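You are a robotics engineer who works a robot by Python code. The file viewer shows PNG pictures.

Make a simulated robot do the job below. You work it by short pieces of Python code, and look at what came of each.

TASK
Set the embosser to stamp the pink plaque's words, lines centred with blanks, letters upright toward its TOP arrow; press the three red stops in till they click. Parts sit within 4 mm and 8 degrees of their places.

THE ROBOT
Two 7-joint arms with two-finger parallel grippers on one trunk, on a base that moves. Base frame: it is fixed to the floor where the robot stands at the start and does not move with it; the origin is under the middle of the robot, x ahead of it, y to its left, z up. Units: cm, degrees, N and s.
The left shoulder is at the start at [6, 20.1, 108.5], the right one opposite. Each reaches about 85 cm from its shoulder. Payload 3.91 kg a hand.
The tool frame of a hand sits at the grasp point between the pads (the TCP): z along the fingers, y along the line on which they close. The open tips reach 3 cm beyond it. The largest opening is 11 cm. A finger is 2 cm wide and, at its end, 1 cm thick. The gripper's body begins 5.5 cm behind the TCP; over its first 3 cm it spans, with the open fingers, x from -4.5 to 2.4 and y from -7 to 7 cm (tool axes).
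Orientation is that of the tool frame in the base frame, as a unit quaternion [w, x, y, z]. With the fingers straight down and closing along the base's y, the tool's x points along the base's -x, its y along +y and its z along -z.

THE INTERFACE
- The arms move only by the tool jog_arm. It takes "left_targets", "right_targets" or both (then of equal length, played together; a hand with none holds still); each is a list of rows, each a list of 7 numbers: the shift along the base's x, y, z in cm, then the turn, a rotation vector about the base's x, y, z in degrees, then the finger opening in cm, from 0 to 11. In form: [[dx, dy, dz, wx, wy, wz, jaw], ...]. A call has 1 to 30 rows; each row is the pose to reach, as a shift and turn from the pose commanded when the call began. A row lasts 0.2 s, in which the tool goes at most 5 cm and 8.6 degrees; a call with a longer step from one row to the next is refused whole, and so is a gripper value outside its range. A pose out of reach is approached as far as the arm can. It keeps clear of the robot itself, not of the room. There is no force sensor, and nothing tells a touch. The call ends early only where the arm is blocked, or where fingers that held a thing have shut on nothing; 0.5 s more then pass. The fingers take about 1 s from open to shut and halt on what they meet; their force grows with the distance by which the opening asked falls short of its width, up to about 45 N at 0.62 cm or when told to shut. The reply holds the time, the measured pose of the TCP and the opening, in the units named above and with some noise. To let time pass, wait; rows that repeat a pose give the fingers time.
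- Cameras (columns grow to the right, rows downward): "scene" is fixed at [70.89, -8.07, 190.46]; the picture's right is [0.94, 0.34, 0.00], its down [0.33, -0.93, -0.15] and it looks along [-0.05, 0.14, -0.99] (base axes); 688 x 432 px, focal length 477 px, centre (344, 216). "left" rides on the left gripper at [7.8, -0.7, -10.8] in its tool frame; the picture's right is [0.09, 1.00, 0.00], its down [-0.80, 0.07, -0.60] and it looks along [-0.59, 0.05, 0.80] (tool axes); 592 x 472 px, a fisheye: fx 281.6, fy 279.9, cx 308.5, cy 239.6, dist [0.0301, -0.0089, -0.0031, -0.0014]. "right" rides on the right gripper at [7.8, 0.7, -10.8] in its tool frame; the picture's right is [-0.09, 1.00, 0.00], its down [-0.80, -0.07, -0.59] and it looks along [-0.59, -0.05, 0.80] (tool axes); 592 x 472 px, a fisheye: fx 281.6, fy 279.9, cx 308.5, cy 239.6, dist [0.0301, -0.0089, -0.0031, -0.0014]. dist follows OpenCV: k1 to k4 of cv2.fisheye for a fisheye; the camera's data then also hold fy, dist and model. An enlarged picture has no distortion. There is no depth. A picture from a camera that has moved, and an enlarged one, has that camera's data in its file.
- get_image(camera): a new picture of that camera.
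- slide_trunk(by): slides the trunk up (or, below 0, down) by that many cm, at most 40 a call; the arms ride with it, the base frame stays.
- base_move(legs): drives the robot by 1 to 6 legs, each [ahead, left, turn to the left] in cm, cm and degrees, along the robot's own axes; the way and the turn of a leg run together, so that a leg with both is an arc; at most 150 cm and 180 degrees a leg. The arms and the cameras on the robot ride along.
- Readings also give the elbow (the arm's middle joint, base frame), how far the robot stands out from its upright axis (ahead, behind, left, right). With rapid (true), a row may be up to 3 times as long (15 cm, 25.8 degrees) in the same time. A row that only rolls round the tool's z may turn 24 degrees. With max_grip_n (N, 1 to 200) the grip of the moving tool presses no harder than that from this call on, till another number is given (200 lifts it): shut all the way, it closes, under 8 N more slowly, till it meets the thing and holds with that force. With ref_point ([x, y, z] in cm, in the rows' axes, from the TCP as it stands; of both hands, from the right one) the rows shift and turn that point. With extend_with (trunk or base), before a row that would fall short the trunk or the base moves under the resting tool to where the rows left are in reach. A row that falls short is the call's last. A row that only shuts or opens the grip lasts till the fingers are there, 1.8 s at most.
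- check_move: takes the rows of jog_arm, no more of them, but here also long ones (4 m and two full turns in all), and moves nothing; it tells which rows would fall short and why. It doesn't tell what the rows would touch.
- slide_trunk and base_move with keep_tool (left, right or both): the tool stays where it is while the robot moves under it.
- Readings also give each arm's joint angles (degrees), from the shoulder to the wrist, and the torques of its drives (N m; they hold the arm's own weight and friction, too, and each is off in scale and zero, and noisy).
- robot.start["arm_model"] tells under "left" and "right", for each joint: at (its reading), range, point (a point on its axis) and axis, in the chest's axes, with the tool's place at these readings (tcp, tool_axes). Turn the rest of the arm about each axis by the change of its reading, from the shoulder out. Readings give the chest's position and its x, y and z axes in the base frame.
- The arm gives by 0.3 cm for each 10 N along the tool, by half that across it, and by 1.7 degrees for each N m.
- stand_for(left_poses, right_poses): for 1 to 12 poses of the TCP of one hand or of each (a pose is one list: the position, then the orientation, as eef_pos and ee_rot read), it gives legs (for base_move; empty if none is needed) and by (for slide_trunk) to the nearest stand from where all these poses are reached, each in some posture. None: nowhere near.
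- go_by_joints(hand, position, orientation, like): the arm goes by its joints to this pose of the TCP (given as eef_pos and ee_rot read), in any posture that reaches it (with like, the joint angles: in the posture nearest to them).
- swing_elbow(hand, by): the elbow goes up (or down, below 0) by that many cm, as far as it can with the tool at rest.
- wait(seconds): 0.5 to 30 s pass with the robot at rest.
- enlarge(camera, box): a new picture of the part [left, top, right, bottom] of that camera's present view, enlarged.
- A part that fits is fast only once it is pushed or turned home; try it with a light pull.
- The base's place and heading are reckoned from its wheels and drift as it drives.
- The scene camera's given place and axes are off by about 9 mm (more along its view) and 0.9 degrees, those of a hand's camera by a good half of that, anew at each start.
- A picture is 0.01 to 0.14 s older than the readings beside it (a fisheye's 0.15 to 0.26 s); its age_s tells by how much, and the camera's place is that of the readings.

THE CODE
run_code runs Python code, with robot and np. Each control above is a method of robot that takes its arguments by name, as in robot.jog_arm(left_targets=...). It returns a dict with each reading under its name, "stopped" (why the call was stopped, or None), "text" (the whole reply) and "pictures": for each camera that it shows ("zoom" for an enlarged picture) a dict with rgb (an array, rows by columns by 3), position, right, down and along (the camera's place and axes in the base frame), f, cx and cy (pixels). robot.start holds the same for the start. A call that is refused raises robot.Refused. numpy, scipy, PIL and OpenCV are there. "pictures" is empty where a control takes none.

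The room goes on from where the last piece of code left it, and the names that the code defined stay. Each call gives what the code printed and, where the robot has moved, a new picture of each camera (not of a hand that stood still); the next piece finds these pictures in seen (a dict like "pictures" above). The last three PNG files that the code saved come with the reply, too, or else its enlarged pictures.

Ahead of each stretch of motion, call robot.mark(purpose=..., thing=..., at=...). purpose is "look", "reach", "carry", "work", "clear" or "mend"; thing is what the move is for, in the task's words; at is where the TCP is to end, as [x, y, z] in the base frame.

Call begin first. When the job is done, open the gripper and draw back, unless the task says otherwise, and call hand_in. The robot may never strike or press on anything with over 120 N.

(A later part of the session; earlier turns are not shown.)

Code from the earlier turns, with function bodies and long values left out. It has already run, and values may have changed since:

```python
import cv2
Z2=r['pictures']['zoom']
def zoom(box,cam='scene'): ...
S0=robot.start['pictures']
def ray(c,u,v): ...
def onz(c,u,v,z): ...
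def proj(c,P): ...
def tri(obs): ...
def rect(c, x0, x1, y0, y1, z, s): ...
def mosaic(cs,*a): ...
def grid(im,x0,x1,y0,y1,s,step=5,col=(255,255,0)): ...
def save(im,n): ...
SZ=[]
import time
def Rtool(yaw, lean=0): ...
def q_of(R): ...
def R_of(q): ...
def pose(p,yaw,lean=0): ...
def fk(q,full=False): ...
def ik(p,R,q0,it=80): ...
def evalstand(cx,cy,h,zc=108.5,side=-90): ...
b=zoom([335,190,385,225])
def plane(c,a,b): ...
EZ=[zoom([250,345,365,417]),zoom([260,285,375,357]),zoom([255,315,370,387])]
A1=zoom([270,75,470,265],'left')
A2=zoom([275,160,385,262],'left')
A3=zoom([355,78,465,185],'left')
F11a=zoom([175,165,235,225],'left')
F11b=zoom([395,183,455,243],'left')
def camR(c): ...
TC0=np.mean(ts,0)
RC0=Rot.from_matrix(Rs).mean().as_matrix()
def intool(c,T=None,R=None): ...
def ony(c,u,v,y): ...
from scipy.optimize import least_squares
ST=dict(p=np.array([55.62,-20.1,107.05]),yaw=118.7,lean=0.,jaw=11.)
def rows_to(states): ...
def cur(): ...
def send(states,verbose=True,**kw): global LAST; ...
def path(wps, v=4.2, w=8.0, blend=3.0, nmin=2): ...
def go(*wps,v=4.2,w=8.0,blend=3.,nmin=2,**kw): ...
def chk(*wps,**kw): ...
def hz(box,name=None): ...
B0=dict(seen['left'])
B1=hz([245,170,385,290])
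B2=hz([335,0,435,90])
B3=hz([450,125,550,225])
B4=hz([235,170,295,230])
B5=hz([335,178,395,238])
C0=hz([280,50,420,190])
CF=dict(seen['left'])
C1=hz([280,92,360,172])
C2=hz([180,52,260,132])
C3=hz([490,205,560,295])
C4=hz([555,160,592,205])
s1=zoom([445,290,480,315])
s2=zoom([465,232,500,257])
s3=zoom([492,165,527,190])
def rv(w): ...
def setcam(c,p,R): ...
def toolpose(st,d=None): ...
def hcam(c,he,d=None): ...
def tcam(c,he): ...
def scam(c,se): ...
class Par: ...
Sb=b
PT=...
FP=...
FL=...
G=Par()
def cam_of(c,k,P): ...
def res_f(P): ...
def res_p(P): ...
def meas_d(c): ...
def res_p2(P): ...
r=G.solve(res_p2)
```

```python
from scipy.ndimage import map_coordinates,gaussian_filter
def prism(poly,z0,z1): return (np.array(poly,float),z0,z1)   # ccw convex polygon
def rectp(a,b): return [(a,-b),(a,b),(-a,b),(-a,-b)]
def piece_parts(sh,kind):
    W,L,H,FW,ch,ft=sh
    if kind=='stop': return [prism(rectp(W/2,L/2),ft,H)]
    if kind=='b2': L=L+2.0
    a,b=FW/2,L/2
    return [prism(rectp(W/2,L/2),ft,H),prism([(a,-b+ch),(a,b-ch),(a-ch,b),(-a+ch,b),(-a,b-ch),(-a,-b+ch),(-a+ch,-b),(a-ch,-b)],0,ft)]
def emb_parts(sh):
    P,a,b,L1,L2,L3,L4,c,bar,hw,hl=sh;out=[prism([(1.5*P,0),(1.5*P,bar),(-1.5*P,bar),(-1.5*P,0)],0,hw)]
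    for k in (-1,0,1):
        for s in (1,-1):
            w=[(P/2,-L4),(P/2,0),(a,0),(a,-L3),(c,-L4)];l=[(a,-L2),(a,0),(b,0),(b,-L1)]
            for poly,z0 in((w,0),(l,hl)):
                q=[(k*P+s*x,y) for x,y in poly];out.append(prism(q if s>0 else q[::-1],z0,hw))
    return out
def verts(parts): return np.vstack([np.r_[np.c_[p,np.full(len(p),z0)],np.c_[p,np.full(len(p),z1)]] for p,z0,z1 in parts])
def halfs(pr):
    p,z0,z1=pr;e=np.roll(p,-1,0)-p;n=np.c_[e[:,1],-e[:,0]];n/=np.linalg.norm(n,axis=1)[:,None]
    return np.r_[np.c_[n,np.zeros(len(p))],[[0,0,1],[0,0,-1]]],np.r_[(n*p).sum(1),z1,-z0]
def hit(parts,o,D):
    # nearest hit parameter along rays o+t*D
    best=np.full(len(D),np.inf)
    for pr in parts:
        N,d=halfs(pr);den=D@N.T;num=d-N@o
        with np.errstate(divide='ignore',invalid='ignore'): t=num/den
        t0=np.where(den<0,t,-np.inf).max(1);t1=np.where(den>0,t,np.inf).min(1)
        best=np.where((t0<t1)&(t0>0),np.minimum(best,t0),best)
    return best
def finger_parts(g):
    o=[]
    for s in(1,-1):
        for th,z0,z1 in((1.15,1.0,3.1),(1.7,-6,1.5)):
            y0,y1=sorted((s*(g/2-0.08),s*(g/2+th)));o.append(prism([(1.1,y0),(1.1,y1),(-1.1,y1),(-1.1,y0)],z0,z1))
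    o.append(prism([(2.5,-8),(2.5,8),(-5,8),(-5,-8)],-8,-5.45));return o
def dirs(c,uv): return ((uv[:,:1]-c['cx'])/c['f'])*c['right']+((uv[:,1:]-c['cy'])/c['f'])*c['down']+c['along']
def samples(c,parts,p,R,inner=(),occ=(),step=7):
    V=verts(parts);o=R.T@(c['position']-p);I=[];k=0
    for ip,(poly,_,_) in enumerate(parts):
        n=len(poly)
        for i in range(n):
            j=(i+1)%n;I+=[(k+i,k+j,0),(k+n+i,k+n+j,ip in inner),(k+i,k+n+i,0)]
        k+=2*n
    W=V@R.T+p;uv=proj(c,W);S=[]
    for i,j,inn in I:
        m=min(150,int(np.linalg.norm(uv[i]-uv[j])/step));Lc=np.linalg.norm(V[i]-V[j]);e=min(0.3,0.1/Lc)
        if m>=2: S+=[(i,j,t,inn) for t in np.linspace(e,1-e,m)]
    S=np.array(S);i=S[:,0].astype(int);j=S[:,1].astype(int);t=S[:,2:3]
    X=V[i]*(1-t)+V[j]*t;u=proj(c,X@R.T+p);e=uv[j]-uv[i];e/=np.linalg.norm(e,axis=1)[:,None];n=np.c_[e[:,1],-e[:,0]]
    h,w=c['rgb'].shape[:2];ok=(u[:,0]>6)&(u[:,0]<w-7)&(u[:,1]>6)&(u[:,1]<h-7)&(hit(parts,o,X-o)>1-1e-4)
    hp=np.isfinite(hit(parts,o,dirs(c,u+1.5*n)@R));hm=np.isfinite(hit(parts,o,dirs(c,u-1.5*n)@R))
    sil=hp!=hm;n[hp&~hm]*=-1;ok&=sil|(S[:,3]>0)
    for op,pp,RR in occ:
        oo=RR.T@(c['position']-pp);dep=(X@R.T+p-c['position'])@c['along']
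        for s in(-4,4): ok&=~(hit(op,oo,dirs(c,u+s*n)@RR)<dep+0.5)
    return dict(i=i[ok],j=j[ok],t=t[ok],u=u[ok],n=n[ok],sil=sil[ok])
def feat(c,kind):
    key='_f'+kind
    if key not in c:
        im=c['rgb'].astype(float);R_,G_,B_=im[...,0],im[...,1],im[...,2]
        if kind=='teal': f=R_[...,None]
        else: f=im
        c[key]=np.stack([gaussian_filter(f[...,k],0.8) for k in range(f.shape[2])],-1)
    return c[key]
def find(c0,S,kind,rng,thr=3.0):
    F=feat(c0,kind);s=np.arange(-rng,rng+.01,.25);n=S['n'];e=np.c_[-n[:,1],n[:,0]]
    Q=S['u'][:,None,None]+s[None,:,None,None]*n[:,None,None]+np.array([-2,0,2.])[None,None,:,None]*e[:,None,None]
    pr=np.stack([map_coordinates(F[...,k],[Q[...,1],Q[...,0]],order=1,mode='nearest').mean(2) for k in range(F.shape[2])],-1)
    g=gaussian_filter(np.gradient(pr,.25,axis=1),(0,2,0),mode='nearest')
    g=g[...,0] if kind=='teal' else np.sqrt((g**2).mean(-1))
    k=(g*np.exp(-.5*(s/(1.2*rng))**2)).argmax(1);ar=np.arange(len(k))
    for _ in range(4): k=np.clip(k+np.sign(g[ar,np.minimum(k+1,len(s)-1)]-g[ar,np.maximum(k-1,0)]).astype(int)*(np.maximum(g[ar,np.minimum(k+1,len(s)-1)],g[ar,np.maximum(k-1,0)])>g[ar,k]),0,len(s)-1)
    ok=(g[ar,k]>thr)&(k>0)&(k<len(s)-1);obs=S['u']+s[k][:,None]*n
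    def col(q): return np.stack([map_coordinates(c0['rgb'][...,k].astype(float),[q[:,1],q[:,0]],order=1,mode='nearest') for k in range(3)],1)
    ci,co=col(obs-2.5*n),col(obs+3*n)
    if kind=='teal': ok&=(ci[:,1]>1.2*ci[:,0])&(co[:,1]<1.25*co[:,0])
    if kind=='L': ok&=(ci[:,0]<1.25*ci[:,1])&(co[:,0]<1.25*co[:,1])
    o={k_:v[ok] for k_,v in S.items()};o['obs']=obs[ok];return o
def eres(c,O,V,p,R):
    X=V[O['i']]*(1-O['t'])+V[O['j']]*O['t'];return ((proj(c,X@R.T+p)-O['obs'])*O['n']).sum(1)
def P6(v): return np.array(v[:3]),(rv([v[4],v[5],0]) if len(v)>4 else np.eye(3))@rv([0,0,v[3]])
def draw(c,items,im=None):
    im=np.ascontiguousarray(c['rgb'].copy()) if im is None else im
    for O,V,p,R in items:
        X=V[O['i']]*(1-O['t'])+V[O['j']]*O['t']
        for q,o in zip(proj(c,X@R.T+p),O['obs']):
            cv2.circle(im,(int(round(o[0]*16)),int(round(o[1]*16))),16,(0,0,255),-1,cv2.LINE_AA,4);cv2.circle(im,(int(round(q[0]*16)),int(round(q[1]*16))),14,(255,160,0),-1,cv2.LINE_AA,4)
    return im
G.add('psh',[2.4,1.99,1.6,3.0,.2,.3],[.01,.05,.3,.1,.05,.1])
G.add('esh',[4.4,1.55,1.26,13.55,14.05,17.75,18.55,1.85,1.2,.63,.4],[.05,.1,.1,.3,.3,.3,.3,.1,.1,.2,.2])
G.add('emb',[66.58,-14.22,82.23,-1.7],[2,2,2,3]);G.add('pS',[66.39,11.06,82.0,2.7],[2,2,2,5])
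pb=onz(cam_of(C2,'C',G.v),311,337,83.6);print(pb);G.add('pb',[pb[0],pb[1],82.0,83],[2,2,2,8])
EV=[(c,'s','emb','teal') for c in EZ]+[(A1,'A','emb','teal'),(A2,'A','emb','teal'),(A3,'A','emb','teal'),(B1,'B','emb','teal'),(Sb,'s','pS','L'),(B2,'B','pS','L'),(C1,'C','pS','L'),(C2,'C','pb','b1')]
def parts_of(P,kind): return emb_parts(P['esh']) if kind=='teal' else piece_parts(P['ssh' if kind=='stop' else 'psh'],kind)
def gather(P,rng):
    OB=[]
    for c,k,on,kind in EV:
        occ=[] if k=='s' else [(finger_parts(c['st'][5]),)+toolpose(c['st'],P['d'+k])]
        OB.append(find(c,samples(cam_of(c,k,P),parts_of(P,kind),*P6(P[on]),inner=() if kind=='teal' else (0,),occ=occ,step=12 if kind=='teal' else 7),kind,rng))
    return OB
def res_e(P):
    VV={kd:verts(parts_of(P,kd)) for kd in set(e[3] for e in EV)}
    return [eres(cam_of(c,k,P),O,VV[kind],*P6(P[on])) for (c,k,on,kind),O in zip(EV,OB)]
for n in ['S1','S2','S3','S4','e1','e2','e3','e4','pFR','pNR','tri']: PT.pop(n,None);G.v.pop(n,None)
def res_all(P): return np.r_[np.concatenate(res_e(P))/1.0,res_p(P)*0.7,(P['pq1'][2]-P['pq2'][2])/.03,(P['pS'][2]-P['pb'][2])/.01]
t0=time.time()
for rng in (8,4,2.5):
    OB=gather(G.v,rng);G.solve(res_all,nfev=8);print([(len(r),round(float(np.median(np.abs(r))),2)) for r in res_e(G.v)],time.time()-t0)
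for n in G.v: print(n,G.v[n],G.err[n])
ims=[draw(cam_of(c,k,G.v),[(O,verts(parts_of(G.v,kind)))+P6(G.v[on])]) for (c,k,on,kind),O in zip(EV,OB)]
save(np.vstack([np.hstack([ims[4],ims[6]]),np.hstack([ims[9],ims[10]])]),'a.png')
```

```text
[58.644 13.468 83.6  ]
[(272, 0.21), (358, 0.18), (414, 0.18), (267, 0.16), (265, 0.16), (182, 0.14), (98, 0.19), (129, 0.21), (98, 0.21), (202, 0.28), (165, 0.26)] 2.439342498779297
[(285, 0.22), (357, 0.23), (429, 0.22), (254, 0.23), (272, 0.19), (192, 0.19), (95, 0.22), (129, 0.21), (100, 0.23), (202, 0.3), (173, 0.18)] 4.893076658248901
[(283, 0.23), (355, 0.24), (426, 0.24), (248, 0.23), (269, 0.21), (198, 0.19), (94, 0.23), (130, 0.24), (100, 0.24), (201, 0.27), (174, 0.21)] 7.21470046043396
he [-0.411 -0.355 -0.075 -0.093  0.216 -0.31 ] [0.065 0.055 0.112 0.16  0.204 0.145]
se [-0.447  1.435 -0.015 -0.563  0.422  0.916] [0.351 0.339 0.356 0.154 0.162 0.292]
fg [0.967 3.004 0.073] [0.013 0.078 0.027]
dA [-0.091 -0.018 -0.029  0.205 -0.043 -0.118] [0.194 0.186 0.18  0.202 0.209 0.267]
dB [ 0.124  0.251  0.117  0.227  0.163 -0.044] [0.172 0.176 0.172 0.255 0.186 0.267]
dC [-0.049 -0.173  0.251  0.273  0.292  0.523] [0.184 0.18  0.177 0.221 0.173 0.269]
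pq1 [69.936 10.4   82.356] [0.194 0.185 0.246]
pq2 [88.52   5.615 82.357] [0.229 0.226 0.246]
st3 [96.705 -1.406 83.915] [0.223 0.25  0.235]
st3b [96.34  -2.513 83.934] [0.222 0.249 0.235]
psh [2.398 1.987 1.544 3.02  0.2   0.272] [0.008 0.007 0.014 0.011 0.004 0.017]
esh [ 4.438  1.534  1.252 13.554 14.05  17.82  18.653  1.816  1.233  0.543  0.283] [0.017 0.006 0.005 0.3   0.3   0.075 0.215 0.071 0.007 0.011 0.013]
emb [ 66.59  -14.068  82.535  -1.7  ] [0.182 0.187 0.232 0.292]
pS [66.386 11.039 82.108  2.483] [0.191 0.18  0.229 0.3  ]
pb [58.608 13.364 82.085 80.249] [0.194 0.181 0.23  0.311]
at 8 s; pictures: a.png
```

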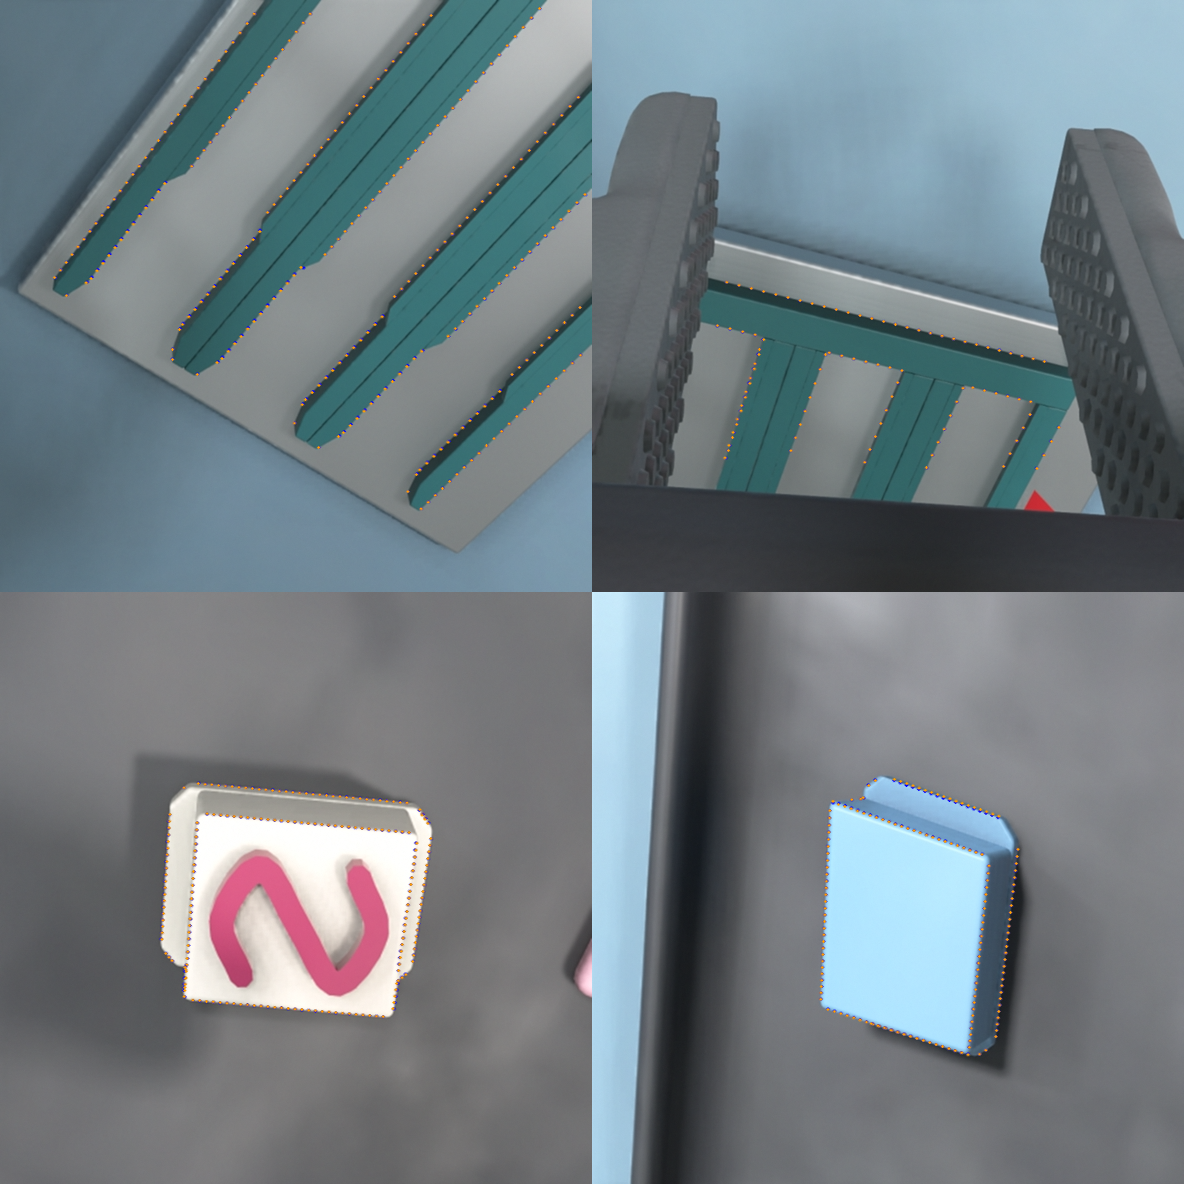

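```python
HE=G.v['he'].copy();PSH=G.v['psh'].copy();ESH=G.v['esh'].copy();SSH=np.array([3.0,1.2,1.85,0,0,0.2]);SE=G.v['se'].copy()
FISH={k:S0['left'][k] for k in('f','fy','cx','cy','dist','model')}
def zoom_at(X,half=45):
    c=dict(FISH);c['st']=cur();u,v=proj(hcam(c,HE),X)[0]
    u=np.clip(u,half,592-half);v=np.clip(v,half,472-half)
    return hz([u-half,v-half,u+half,v+half])
def kparts(kind): return emb_parts(ESH) if kind=='teal' else piece_parts(SSH if kind=='stop' else PSH,kind)
def fit(cs,kind,init,sd=(1,1,.5,8),rngs=(20,12,6,3,2.5),occ=(),gap=None,cams=None):
    parts=kparts(kind);V=verts(parts);F=Par();F.add('x',init,sd);cams=cams or [hcam(c,HE) for c in cs]
    for rng in rngs:
        OB=[find(c,samples(k,parts,*P6(F.v['x']),inner=() if kind=='teal' else (0,),occ=list(occ)+([(finger_parts(gap or c['st'][5]),)+toolpose(c['st'])] if 'st' in c else []),step=10 if kind=='teal' else 6),kind,rng) for c,k in zip(cs,cams)]
        sg=max(.7,rng/4)
        r=F.solve(lambda P:np.concatenate([eres(k,O,V,*P6(P['x'])) for k,O in zip(cams,OB)])/sg,loss='cauchy')*sg
    im=np.hstack([draw(k,[(O,V)+P6(F.v['x'])]) for k,O in zip(cams,OB)])
    print(' fit',kind,F.v['x'],'+-',F.err['x'],'n',len(r),'med',np.median(np.abs(r)).round(2),'in',(np.abs(r)<1).mean().round(2))
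    return F.v['x'],im,(len(r),float((np.abs(r)<1).mean()))
x,im,_=fit([C1],'L',[66.43,11.2,81.9,2])
r=go([66.43,11.05,87.6,92,0,3.8])
D1=zoom_at([66.43,11.2,83]);x,im,_=fit([D1],'L',x);save(im,'a.png');print(meas_d(D1))
```

```text
fit L [66.507 11.166 81.868  1.946] +- [0.001 0.002 0.01  0.054] n 239 med 0.24 in 0.96
t 8.8 n 4 cmd [66.43 11.05 87.6  92.    0.    3.8 ] dp [-0.07  0.11  0.05] dw [-0.    0.16 -0.38] gap 3.76 
   q [36.9, 14.5, -32.7, 129.5, 0.6, 19.6, -95.0] tq [-2.63, -8.47, -0.09, -1.95, -0.04, -0.03, 0.04] chest 108.59
 fit L [66.663 11.537 82.227  0.746] +- [0.023 0.046 0.114 0.318] n 25 med 0.75 in 0.56
[-0.055  0.024  0.115  0.127  0.126 -0.215]
at 9 s; pictures: scene, left, a.png
```

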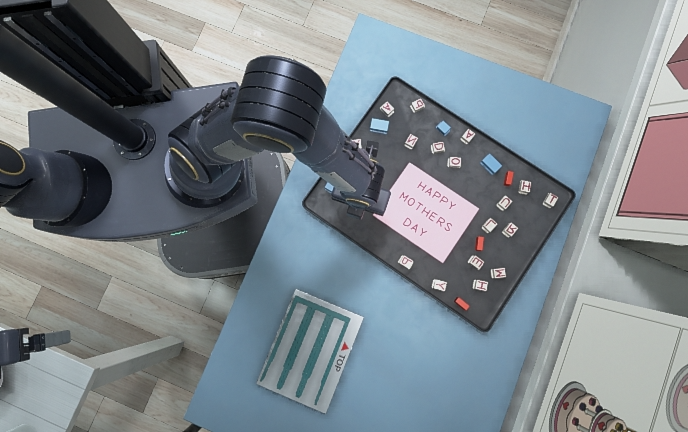

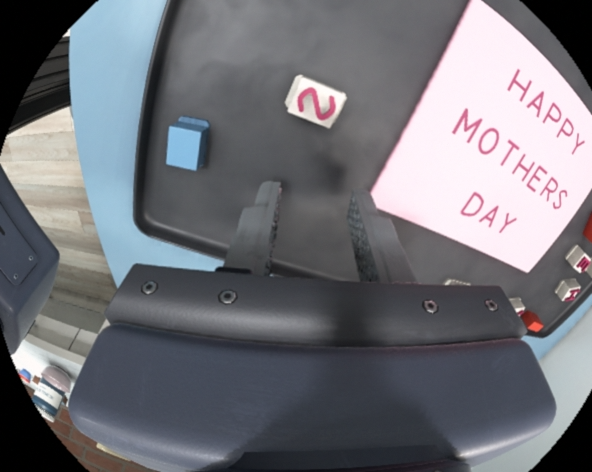

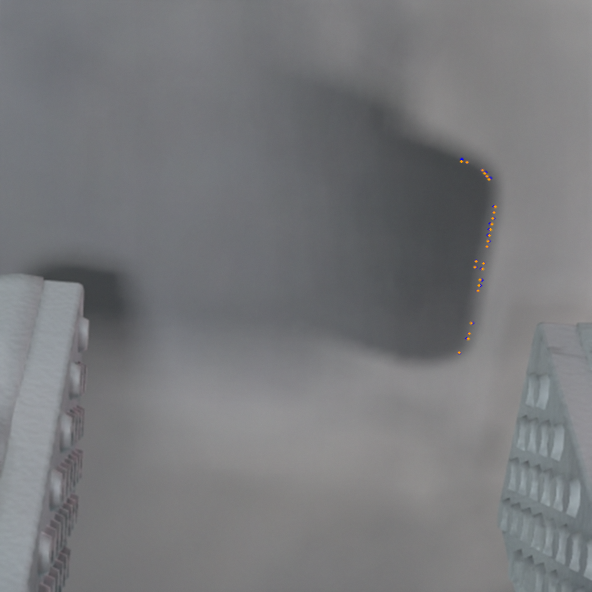

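```python
DF=dict(seen['left']);DF['st']=cur();k=hcam(DF,HE)
ps=onz(k,316,102,83.4);pb=onz(k,184,148,83.4);print(ps,pb,onz(k,371,192,82.1),onz(k,530,272,82.1))
D1=zoom_at(ps);D2=zoom_at(pb)
x,im,_=fit([D1],'L',[ps[0],ps[1],81.87,-13]);xb,im2,_=fit([D2],'b1',[pb[0],pb[1],81.87,80]);fit([C2],'b1',[pb[0],pb[1],81.87,80])
save(np.hstack([im,im2]),'a.png');print(LAST['text'])
```

```text
[65.779 16.25  83.4  ] [58.612 13.091 83.4  ] [70.181 10.884 82.1  ] [89.299  5.313 82.1  ]
 fit L [ 65.805  16.212  82.004 -15.48 ] +- [0.001 0.001 0.005 0.04 ] n 288 med 0.13 in 0.94
 fit b1 [58.612 13.106 82.02  80.398] +- [0.003 0.003 0.008 0.063] n 207 med 0.45 in 0.95
 fit b1 [58.664 13.063 81.787 79.661] +- [0.007 0.003 0.023 0.12 ] n 99 med 0.26 in 0.98
time: 8.8
left_eef_pos: [66.36, 11.16, 87.65]
left_ee_rot: [-0.001, 0.697, 0.717, -0.001]
left_finger_gap: 3.76
left_joint angles: [36.9, 14.5, -32.7, 129.5, 0.6, 19.6, -95.0]
left_joint torques: [-2.63, -8.47, -0.09, -1.95, -0.04, -0.03, 0.04]
left_elbow: [56.0, 10.02, 137.5]
right_eef_pos: [24.92, -33.36, 113.45]
right_ee_rot: [0.0, 0.509, 0.861, 0.0]
right_finger_gap: 10.99
right_joint angles: [-20.6, 9.2, 9.5, 104.1, -19.2, 78.0, 36.1]
right_joint torques: [-2.36, -6.01, 3.14, -5.93, -0.02, 0.03, 0.0]
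right_elbow: [-2.68, -19.92, 140.4]
left joints allow a turn about the tool's z of: [140.0, -330.0]
trunk travel left (down, up): [-52.9, 6.1]
robot x, y, heading: [18.27, 3.46, -61.2]
stands out: [41.1, 28.7, 52.0, 37.0]
chest position: [18.14, 3.77, 108.59]
chest axes: [[0.4805, -0.877, -0.001], [0.877, 0.4805, -0.0007], [0.0011, -0.0005, 1.0]]
at 9 s; pictures: a.png
```

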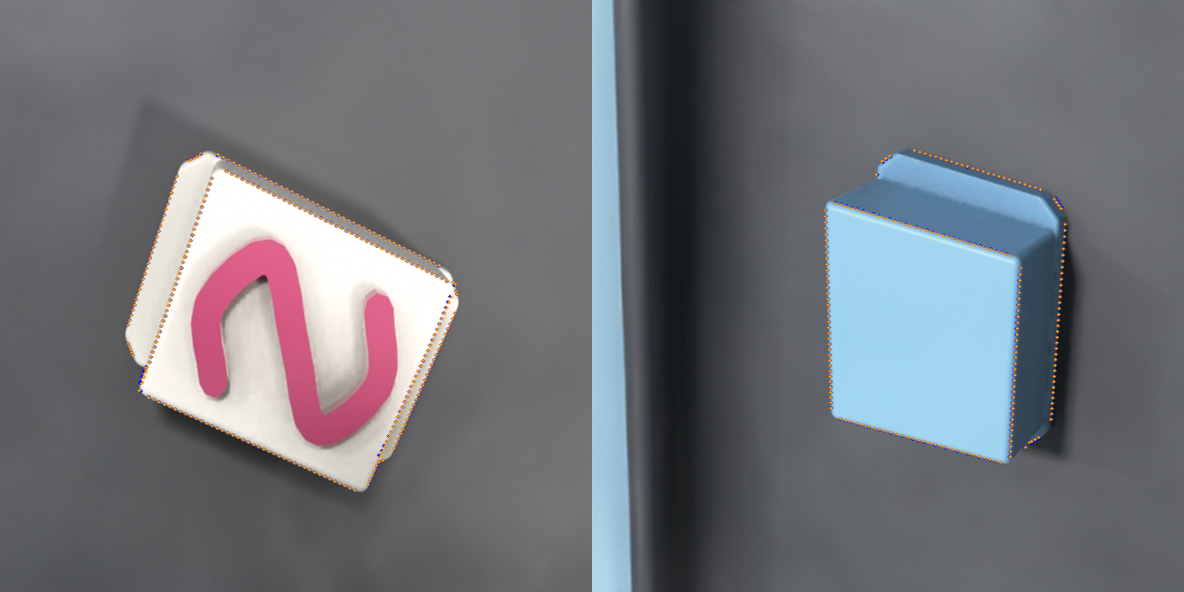

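```python
TIPH=0.85;BACK=0.15
def grasp_state(x,side=90,lean=0,jaw=3.8,yawref=None,tiph=None,back=None):
    yaw=x[3]+side;ref=ST['yaw'] if yawref is None else yawref;yaw+=360*round((ref-yaw)/360)
    tiph=TIPH if tiph is None else tiph;back=BACK if back is None else back
    tip=np.array(x[:3])+rv([0,0,x[3]])@[0,-back,tiph]
    return np.r_[tip-Rtool(yaw,lean).apply([0,0,3.0]),yaw,lean,jaw]
def up(s,dz,jaw=None):
    s=np.array(s,float);s[2]+=dz
    if jaw is not None: s[5]=jaw
    return s
g=grasp_state(x)
robot.mark(purpose='mend',thing='letter S, which has shifted',at=g[:3].round(1).tolist())
go(up(g,1.8),g,v=2.5,blend=1.2)
D3=zoom_at(x[:3]+[0,0,1]);x,im,_=fit([D3],'L',x);save(im,'a.png');print(grasp_state(x)-cur(),meas_d(D3))
```

```text
t 10.5 n 6 cmd [65.76 16.07 85.85 74.52  0.    3.8 ] dp [ 0.11  0.12 -0.09] dw [ 0.18  0.14 -0.05] gap 3.76 
   q [57.9, 16.2, -21.7, 128.4, 5.5, 16.9, -126.9] tq [-1.77, -9.99, -0.41, -1.51, -0.04, -0.1, 0.05] chest 108.47
 fit L [ 65.595  15.831  81.313 -16.104] +- [0.002 0.006 0.014 0.076] n 93 med 0.23 in 0.89
[-0.212 -0.381 -0.691 -0.623  0.     0.   ] [ 0.043  0.005  0.147  0.282  0.181 -0.024]
at 10 s; pictures: scene, left, a.png
```

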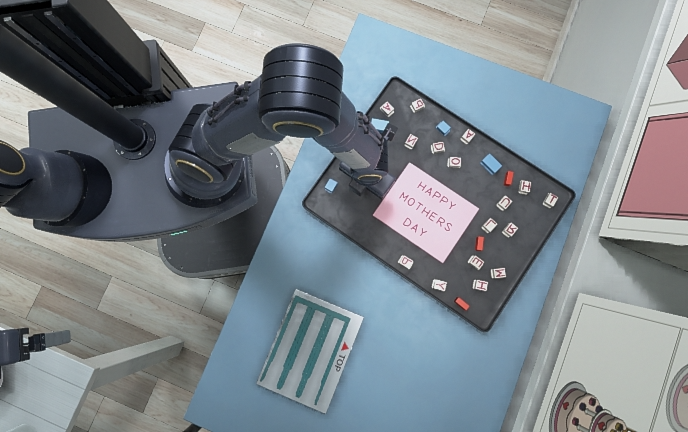

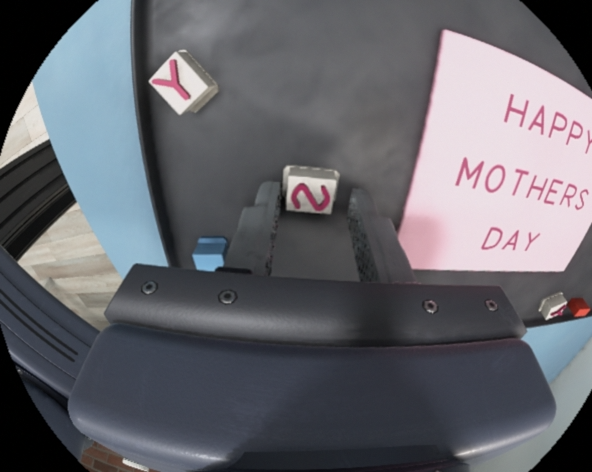

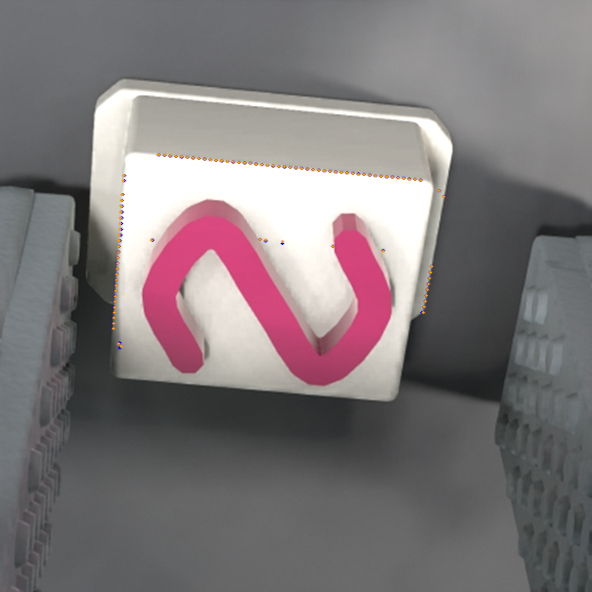

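```python
def pmask(c,kind):
    im=cv2.GaussianBlur(c['rgb'],(0,0),1).astype(float);R_,G_,B_=im[...,0],im[...,1],im[...,2]
    if kind=='L': return (R_>1.45*G_)&(B_>1.1*G_)&(R_>60)
    if kind=='stop': return (R_>1.45*G_)&(B_<1.12*G_)&(R_>50)
    return (B_>1.25*R_)&(B_>1.08*G_)&(B_>70)
def coarse(c,k,kind,x,occ=(),R=110,yaws=(-6,-3,0,3,6),dzs=(0,)):
    # slide the projected edge model over the picture and take the best oriented-gradient score
    F=feat(c,'x');gx=np.gradient(gaussian_filter(F,(1.5,1.5,0)),axis=1);gy=np.gradient(gaussian_filter(F,(1.5,1.5,0)),axis=0)
    if kind=='L':
        m=cv2.dilate(pmask(c,'L').astype(np.uint8),np.ones((7,7)))>0;gx[m]=0;gy[m]=0
    A=np.arange(16)*np.pi/16
    E=[np.pad(cv2.GaussianBlur(np.minimum(np.sqrt(((gx*np.cos(a)+gy*np.sin(a))**2).mean(-1))-0.7*np.sqrt(((-gx*np.sin(a)+gy*np.cos(a))**2).mean(-1)),6).clip(0),(0,0),1.5),R+2) for a in A]
    best=(-1,);parts=kparts(kind)
    for dy in yaws:
      for dz in dzs:
        y=np.array(x,float);y[3]+=dy;y[2]+=dz;S=samples(k,parts,*P6(y),inner=(0,),occ=occ,step=8);sc=np.zeros((2*R+1,2*R+1))
        for u,n in zip(S['u'].round().astype(int),S['n']):
            sc+=E[int(round(np.arctan2(n[1],n[0])/np.pi*16))%16][u[1]+2:u[1]+2*R+3,u[0]+2:u[0]+2*R+3]
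        sc/=len(S['u']);i,j=np.unravel_index(sc.argmax(),sc.shape)
        if sc[i,j]>best[0]: best=(sc[i,j],y,j-R,i-R)
    _,y,du,dv=best;X=y[:3]+[0,0,1.2];u=proj(k,X)[0];y[:2]=onz(k,u[0]+du,u[1]+dv,X[2])[:2];return y
def locate(c,kind,x,k=None,sd=(1,1,.5,8),**kw):
    k=k or hcam(c,HE);y=coarse(c,k,kind,x);return fit([c],kind,y,sd=sd,rngs=(8,5,3,2.5),cams=[k],**kw)
EF=dict(seen['left']);EF['st']=cur();k=hcam(EF,HE);print(onz(k,399,270,82.2),onz(k,444,29,82.2),onz(hcam(DF,HE),371,192,82.2))
py=onz(k,178,80,83.5);D4=zoom_at(py);D5=zoom_at([58.6,13.3,83])
out=[locate(D3,'L',[65.8,16.2,82,-15.5]),locate(D4,'L',[py[0],py[1],82,116]),locate(D5,'b1',[58.6,13.3,82,80]),locate(C2,'b1',[58.6,13.3,82,80]),locate(D2,'b1',[58.6,13.3,82,80]),locate(D1,'L',[65.8,16.2,82,-15.5])]
save(np.hstack([o[1] for o in out[:3]]),'a.png')
```

```text
[70.757  9.209 82.2  ] [73.659 24.557 82.2  ] [70.15  10.931 82.2  ]
 fit L [ 65.645  16.874  82.16  -16.041] +- [0.001 0.003 0.005 0.05 ] n 225 med 0.24 in 0.92
 fit L [ 60.726  23.944  82.182 115.944] +- [0.003 0.001 0.006 0.057] n 232 med 0.25 in 0.81
 fit b1 [58.267 12.686 81.811 80.399] +- [0.016 0.017 0.025 0.171] n 73 med 0.02 in 0.93
 fit b1 [58.756 13.562 81.789 79.662] +- [0.004 0.002 0.014 0.076] n 185 med 0.4 in 0.88
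 fit b1 [58.612 13.106 82.021 80.395] +- [0.003 0.003 0.008 0.063] n 207 med 0.46 in 0.96
 fit L [ 65.805  16.212  82.005 -15.478] +- [0.001 0.001 0.005 0.04 ] n 288 med 0.2 in 0.94
at 10 s; pictures: a.png
```

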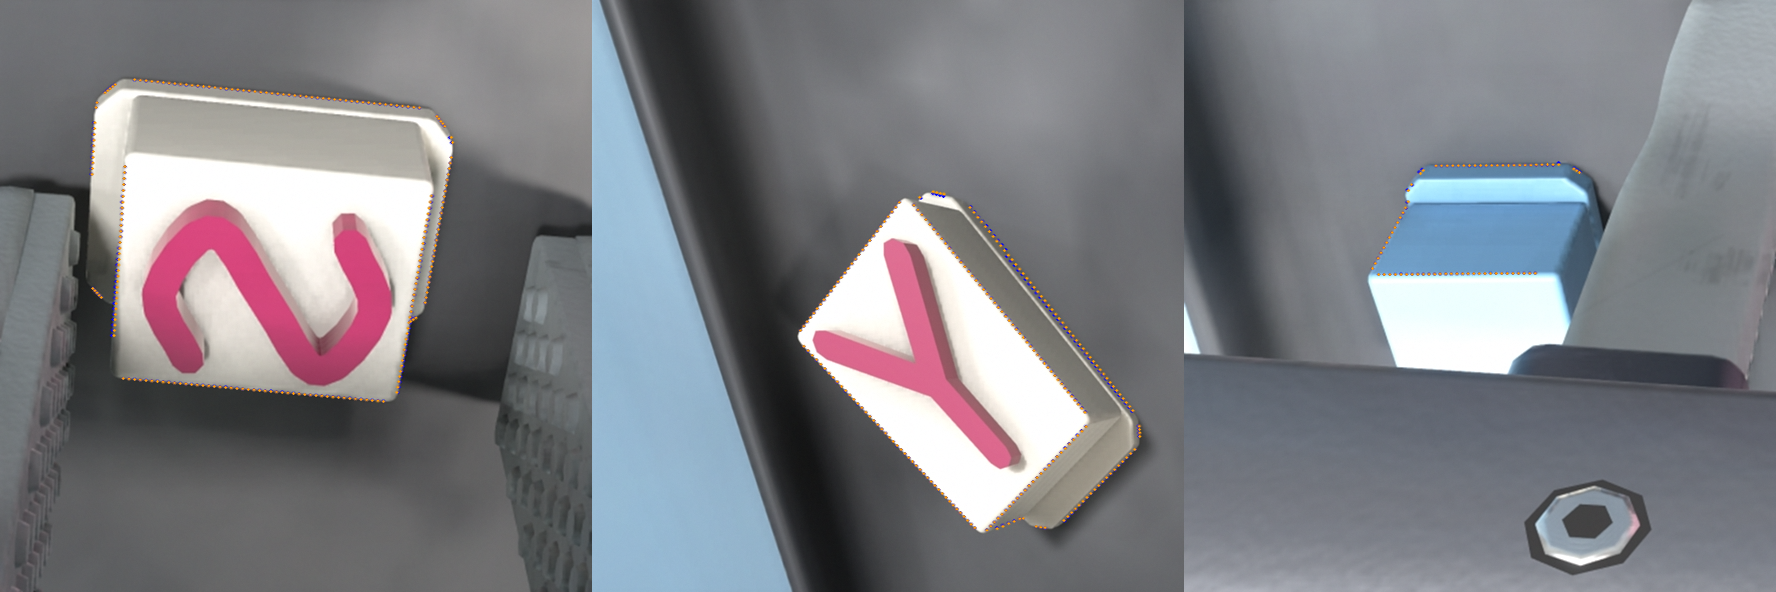

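```python
def dirs(c,uv):
    if c.get('model')=='fisheye':
        K=np.array([[c['f'],0,c['cx']],[0,c['fy'],c['cy']],[0,0,1]]);p=cv2.fisheye.undistortPoints(np.ascontiguousarray(uv,float)[None],K,np.array(c['dist'],float))[0]
        return p[:,:1]*c['right']+p[:,1:]*c['down']+c['along']
    return ((uv[:,:1]-c['cx'])/c['f'])*c['right']+((uv[:,1:]-c['cy'])/c['f'])*c['down']+c['along']
E6=hz([385,10,525,150]);E7=hz([380,160,520,300])
def parts_of(P,kind):
    if kind=='plq': return [prism(rectp(P['qsh'][0]/2,P['qsh'][1]/2),0,P['qsh'][2])]
    return emb_parts(P['esh']) if kind=='teal' else piece_parts(P['ssh' if kind=='stop' else 'psh'],kind)
ks=scam(S0['scene'],SE)
def sc2b(x,y,z0,z):
    u,v=proj(S0['scene'],[x,y,z0])[0];return onz(scam(S0['scene'],SE),u,v,z)
cs=np.array([sc2b(116-i/20,46-j/20,83.5,82.36) for j,i in[(534,445),(824,525),(724,892),(434,813)]]);print(cs)
e=cs[1]-cs[2];G.add('plq',[*cs.mean(0)[:2],82.1,np.degrees(np.arctan2(e[1],e[0]))],[2,2,2,3]);G.add('qsh',[np.linalg.norm(e),np.linalg.norm(cs[0]-cs[1]),.27],[.5,.5,.2])
G.add('pS2',[65.7,16.6,82.1,-15.7],[2,2,2,5]);y=sc2b(62.3,24.4,83.5,83.65);print(y);G.add('pY',[y[0],y[1],82.1,116],[2,2,2,5])
G.add('dD',[0,.26,.08,0,0,0],[.5]*3+[1]*3);G.add('dE',[0,-.38,-.06,0,0,0],[.5]*3+[1]*3);G.add('fs',[0,0],[.01,.01])
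def cam_of(c,k,P):
    if k=='s': return scam(c,P['se'])
    d=hcam(c,P['he'],P['d'+k]);s=1+P['fs'][int('fy' in d)];d['f']=d['f']*s
    if 'fy' in d: d['fy']=d['fy']*s
    return d
def best_sz(X):
    return min(SZ,key=lambda c:np.abs((proj(scam(c,SE),X)[0]-(344,216))/(344,216)).max())
EV=EV[:11]+[(Z2,'s','plq','plq'),(best_sz([58.6,13.4,83]),'s','pb','b1'),(best_sz(y),'s','pY','L'),(B0,'B','plq','plq'),(B2,'B','plq','plq'),(B3,'B','plq','plq'),(CF,'C','plq','plq'),(C0,'C','plq','plq'),(C3,'C','plq','plq'),(DF,'D','plq','plq'),(D1,'D','pS2','L'),(D2,'D','pb','b1'),(D3,'E','pS2','L'),(D4,'E','pY','L'),(EF,'E','plq','plq'),(E6,'E','plq','plq'),(E7,'E','plq','plq')]
def res_all(P): return np.r_[np.concatenate(res_e(P)),res_p(P)*0.7,[(P['pS'][2]-P[n][2])/.01 for n in('pb','pS2','pY','plq')]]
for rng in (12,8,4,2.5):
    OB=gather(G.v,rng);G.solve(res_all,nfev=8,loss='cauchy' if rng<5 else 'soft_l1')
print([(e[1],e[2],len(r),round(float(np.median(np.abs(r))),2)) for e,r in zip(EV,res_e(G.v))])
for n in G.v: print(n,G.v[n],G.err[n])
```

```text
[[92.224 20.213 82.36 ]
 [88.461  5.576 82.36 ]
 [69.884 10.335 82.36 ]
 [73.629 24.976 82.36 ]]
[60.593 24.519 83.65 ]
[('s', 'emb', 287, 0.23), ('s', 'emb', 354, 0.24), ('s', 'emb', 426, 0.23), ('A', 'emb', 250, 0.23), ('A', 'emb', 271, 0.04), ('A', 'emb', 199, 0.19), ('B', 'emb', 95, 0.27), ('s', 'pS', 173, 0.28), ('B', 'pS', 137, 0.3), ('C', 'pS', 200, 0.51), ('C', 'pb', 177, 0.28), ('s', 'plq', 190, 0.24), ('s', 'pb', 67, 0.45), ('s', 'pY', 67, 0.53), ('B', 'plq', 110, 0.24), ('B', 'plq', 204, 0.04), ('B', 'plq', 220, 0.07), ('C', 'plq', 172, 0.21), ('C', 'plq', 242, 0.12), ('C', 'plq', 122, 0.05), ('D', 'plq', 100, 0.25), ('D', 'pS2', 208, 0.37), ('D', 'pb', 177, 0.23), ('E', 'pS2', 219, 0.43), ('E', 'pY', 25, 0.01), ('E', 'plq',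 54, 0.26), ('E', 'plq', 70, 1.31), ('E', 'plq', 100, 0.82)]
he [-0.425 -0.319 -0.084  0.015  0.28  -0.257] [0.064 0.057 0.112 0.166 0.202 0.146]
se [ 0.353  1.394 -0.261 -0.488  0.871  0.961] [0.294 0.287 0.337 0.123 0.132 0.269]
fg [0.967 3.005 0.073] [0.013 0.078 0.027]
dA [-0.041  0.04  -0.099  0.212 -0.141 -0.025] [0.183 0.173 0.163 0.197 0.217 0.244]
dB [0.138 0.213 0.121 0.369 0.161 0.076] [0.153 0.154 0.154 0.211 0.181 0.243]
dC [-0.081 -0.134  0.347  0.029  0.357  0.442] [0.159 0.157 0.155 0.207 0.172 0.243]
pq1 [69.893 10.42  82.434] [0.169 0.164 0.244]
pq2 [88.231  5.7   82.652] [0.221 0.203 0.238]
st3 [96.516 -1.325 84.071] [0.199 0.225 0.212]
st3b [96.152 -2.429 84.102] [0.198 0.224 0.21 ]
psh [2.402 1.987 1.519 3.024 0.185 0.126] [0.008 0.007 0.008 0.011 0.004 0.011]
esh [ 4.426  1.531  1.249 13.55  14.05  17.79  18.628  1.826  1.227  0.546  0.284] [0.015 0.006 0.005 0.3   0.3   0.069 0.207 0.074 0.007 0.012 0.013]
emb [ 66.564 -13.955  82.616  -1.658] [0.167 0.173 0.208 0.269]
pS [66.336 11.072 82.265  2.425] [0.164 0.16  0.205 0.277]
pb [58.551 13.408 82.212 80.064] [0.168 0.161 0.206 0.278]
plq [ 80.929  15.321  82.613 -14.46 ] [0.184 0.182 0.205 0.269]
qsh [19.04  15.075  0.   ] [0.066 0.053 0.004]
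pS2 [ 65.661  16.488  82.132 -15.969] [0.174 0.162 0.206 0.274]
pY [ 60.778  24.445  82.266 115.815] [0.194 0.17  0.205 0.381]
dD [-0.09   0.24   0.097 -0.17  -0.04  -0.242] [0.162 0.159 0.158 0.209 0.175 0.245]
dE [ 0.026 -0.498 -0.182  0.944  0.795 -0.63 ] [0.172 0.163 0.159 0.218 0.193 0.245]
fs [-0.003 -0.002] [0.001 0.001]
at 10 s; pictures: 083_zoom.png, 084_zoom.png
```

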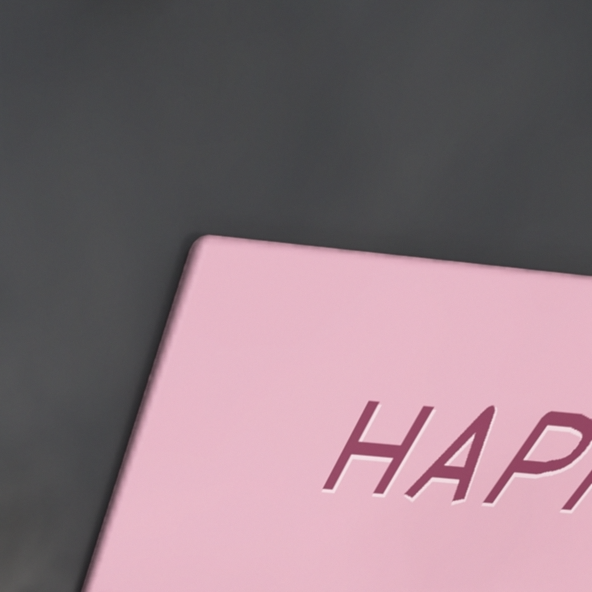

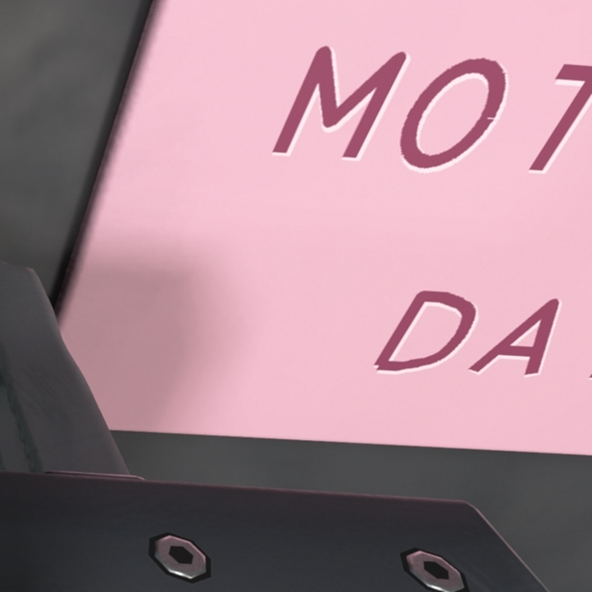

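```python
r=robot.wait(seconds=0.5);print(r['time'],r['left_eef_pos'],cur())
D6=zoom_at([65.65,16.87,83]);D7=zoom_at(py);print(D6['age_s'],meas_d(D6))
out=[locate(D6,'L',[65.65,16.87,82.1,-16]),locate(D7,'L',[py[0],py[1],82,116])]
save(np.hstack([o[1] for o in out]),'a.png')
```

```text
11.0 [65.82, 16.0, 85.85] [65.765 16.067 85.854 74.52   0.     3.8  ]
0.226 [-0.028 -0.086  0.172  0.235  0.12   0.039]
 fit L [ 65.614  16.905  82.228 -16.148] +- [0.001 0.003 0.005 0.049] n 220 med 0.25 in 0.92
 fit L [ 60.695  23.977  82.213 115.879] +- [0.003 0.001 0.006 0.056] n 231 med 0.27 in 0.87
at 11 s; pictures: scene, a.png
```

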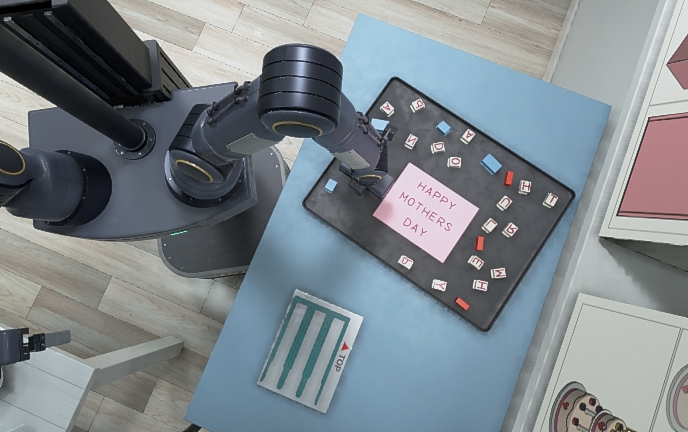

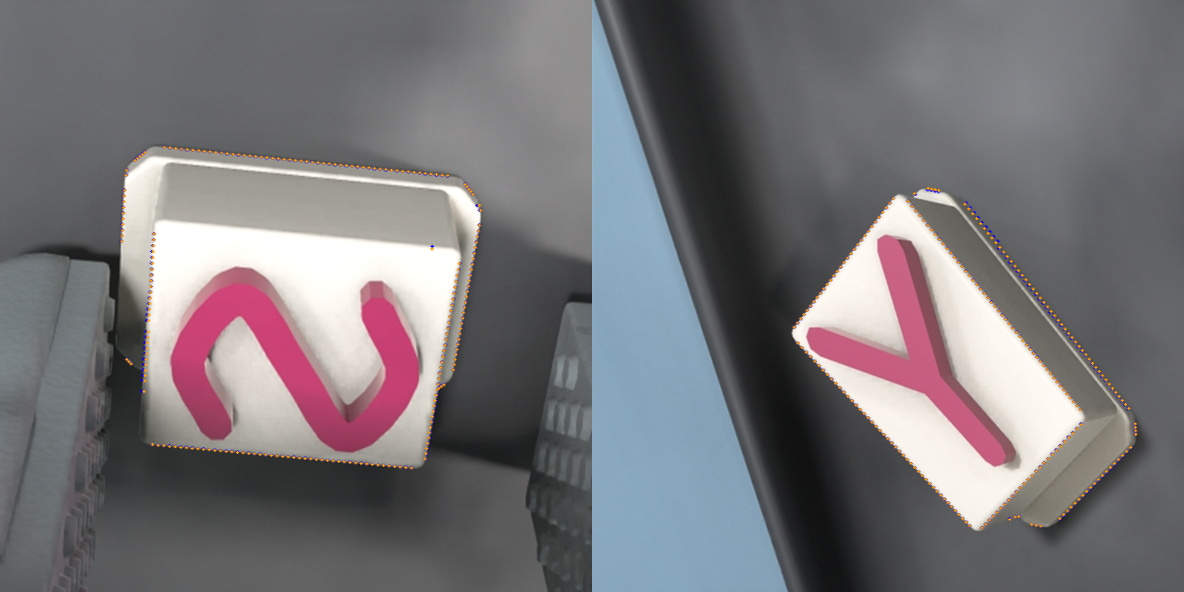

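```python
H=Par();H.add('psh',PSH,[.002,.05,.3,.1,.05,.1])
vs=[(D6,'L',out[0][0]),(D7,'L',out[1][0]),(D1,'L',[65.805,16.212,82.005,-15.478]),(C1,'L',[66.507,11.166,81.868,1.946]),(D2,'b1',[58.612,13.106,82.021,80.395])]
for i,(c,kd,x0) in enumerate(vs): H.add('x%d'%i,x0,[1,1,1,5])
for rng in (9,6,4,2.5):
    OO=[find(c,samples(hcam(c,HE),piece_parts(H.v['psh'],kd),*P6(H.v['x%d'%i]),inner=(0,),occ=[(finger_parts(c['st'][5]),)+toolpose(c['st'])],step=6),kd,rng) for i,(c,kd,_) in enumerate(vs)]
    H.solve(lambda P:np.concatenate([eres(hcam(c,HE),OO[i],verts(piece_parts(P['psh'],kd)),*P6(P['x%d'%i])) for i,(c,kd,_) in enumerate(vs)]))
for n in H.v: print(n,H.v[n],H.err[n])
ims=[draw(hcam(c,HE),[(OO[i],verts(piece_parts(H.v['psh'],kd)))+P6(H.v['x%d'%i])]) for i,(c,kd,_) in enumerate(vs)]
save(np.hstack([ims[0],ims[1],ims[4]]),'a.png')
```

```text
psh [2.398 1.991 1.494 3.027 0.206 0.2  ] [0.002 0.002 0.004 0.004 0.002 0.008]
x0 [ 65.619  16.946  82.337 -16.249] [0.001 0.007 0.015 0.054]
x1 [ 60.697  23.977  82.265 115.997] [0.006 0.001 0.016 0.072]
x2 [ 65.806  16.216  82.059 -15.47 ] [0.001 0.002 0.017 0.048]
x3 [66.506 11.169 81.922  1.944] [0.002 0.006 0.024 0.072]
x4 [58.634 13.121 82.113 80.376] [0.008 0.006 0.019 0.082]
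at 11 s; pictures: a.png
```

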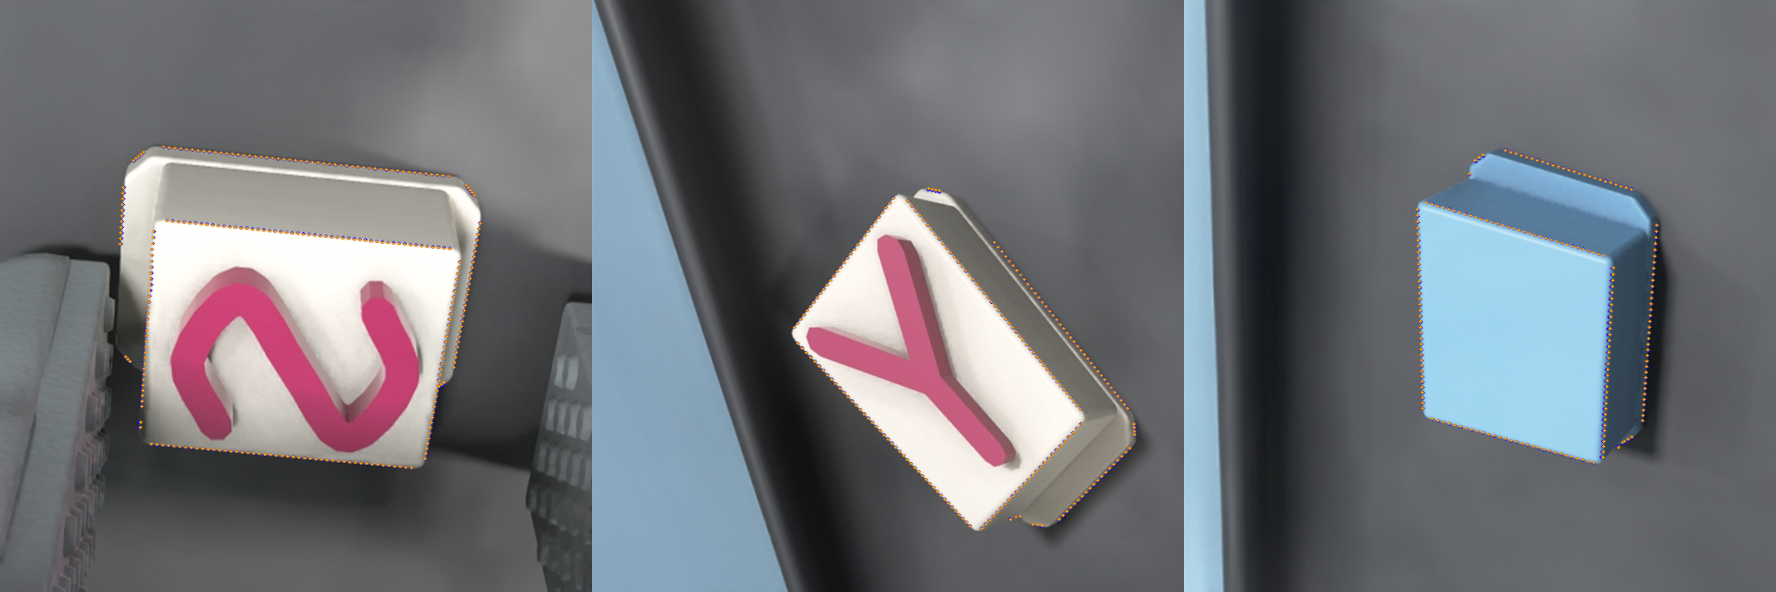

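```python
PSH=H.v['psh'].copy();PSH[5]=0.22;TIPH=0.8
def go(*wps,v=4.2,w=8.0,blend=3.,nmin=2,hold=0,pre=None,post=None,**kw):
    S=path(wps,v,w,blend,nmin)
    if hold: S=np.vstack([S]+[S[-1:]]*hold)
    if post is not None: S=np.vstack([S,post])
    return play(S,**kw)
def play(S,**kw):
    for i in range(0,len(S),30): r=send(S[i:i+30],**kw)
    return r
x=H.v['x0'].copy();x[2]=82.3
g=grasp_state(x)
robot.mark(purpose='reach',thing='letter S',at=g[:3].round(1).tolist())
r=go(g,post=[up(g,0,0)],max_grip_n=20)
D8=zoom_at(x[:3]+[0,0,1]);x,im,_=locate(D8,'L',x,gap=2.45);save(im,'a.png');print(grasp_state(x)-cur())
```

```text
t 13.2 n 3 cmd [65.58 16.8  86.1  73.75  0.    0.  ] dp [0.1  0.13 0.15] dw [ 0.02  0.16 -0.1 ] gap 2.33 
   q [60.3, 15.3, -20.8, 128.3, 5.6, 17.7, -129.6] tq [-1.72, -9.14, -0.03, -1.4, 0.01, -0.03, 0.01] chest 108.47
 fit L [ 65.524  16.953  82.305 -15.97 ] +- [0.006 0.005 0.008 0.063] n 142 med 0.38 in 0.96
[-0.094  0.007  0.005  0.28   0.     3.8  ]
at 13 s; pictures: scene, left, a.png
```

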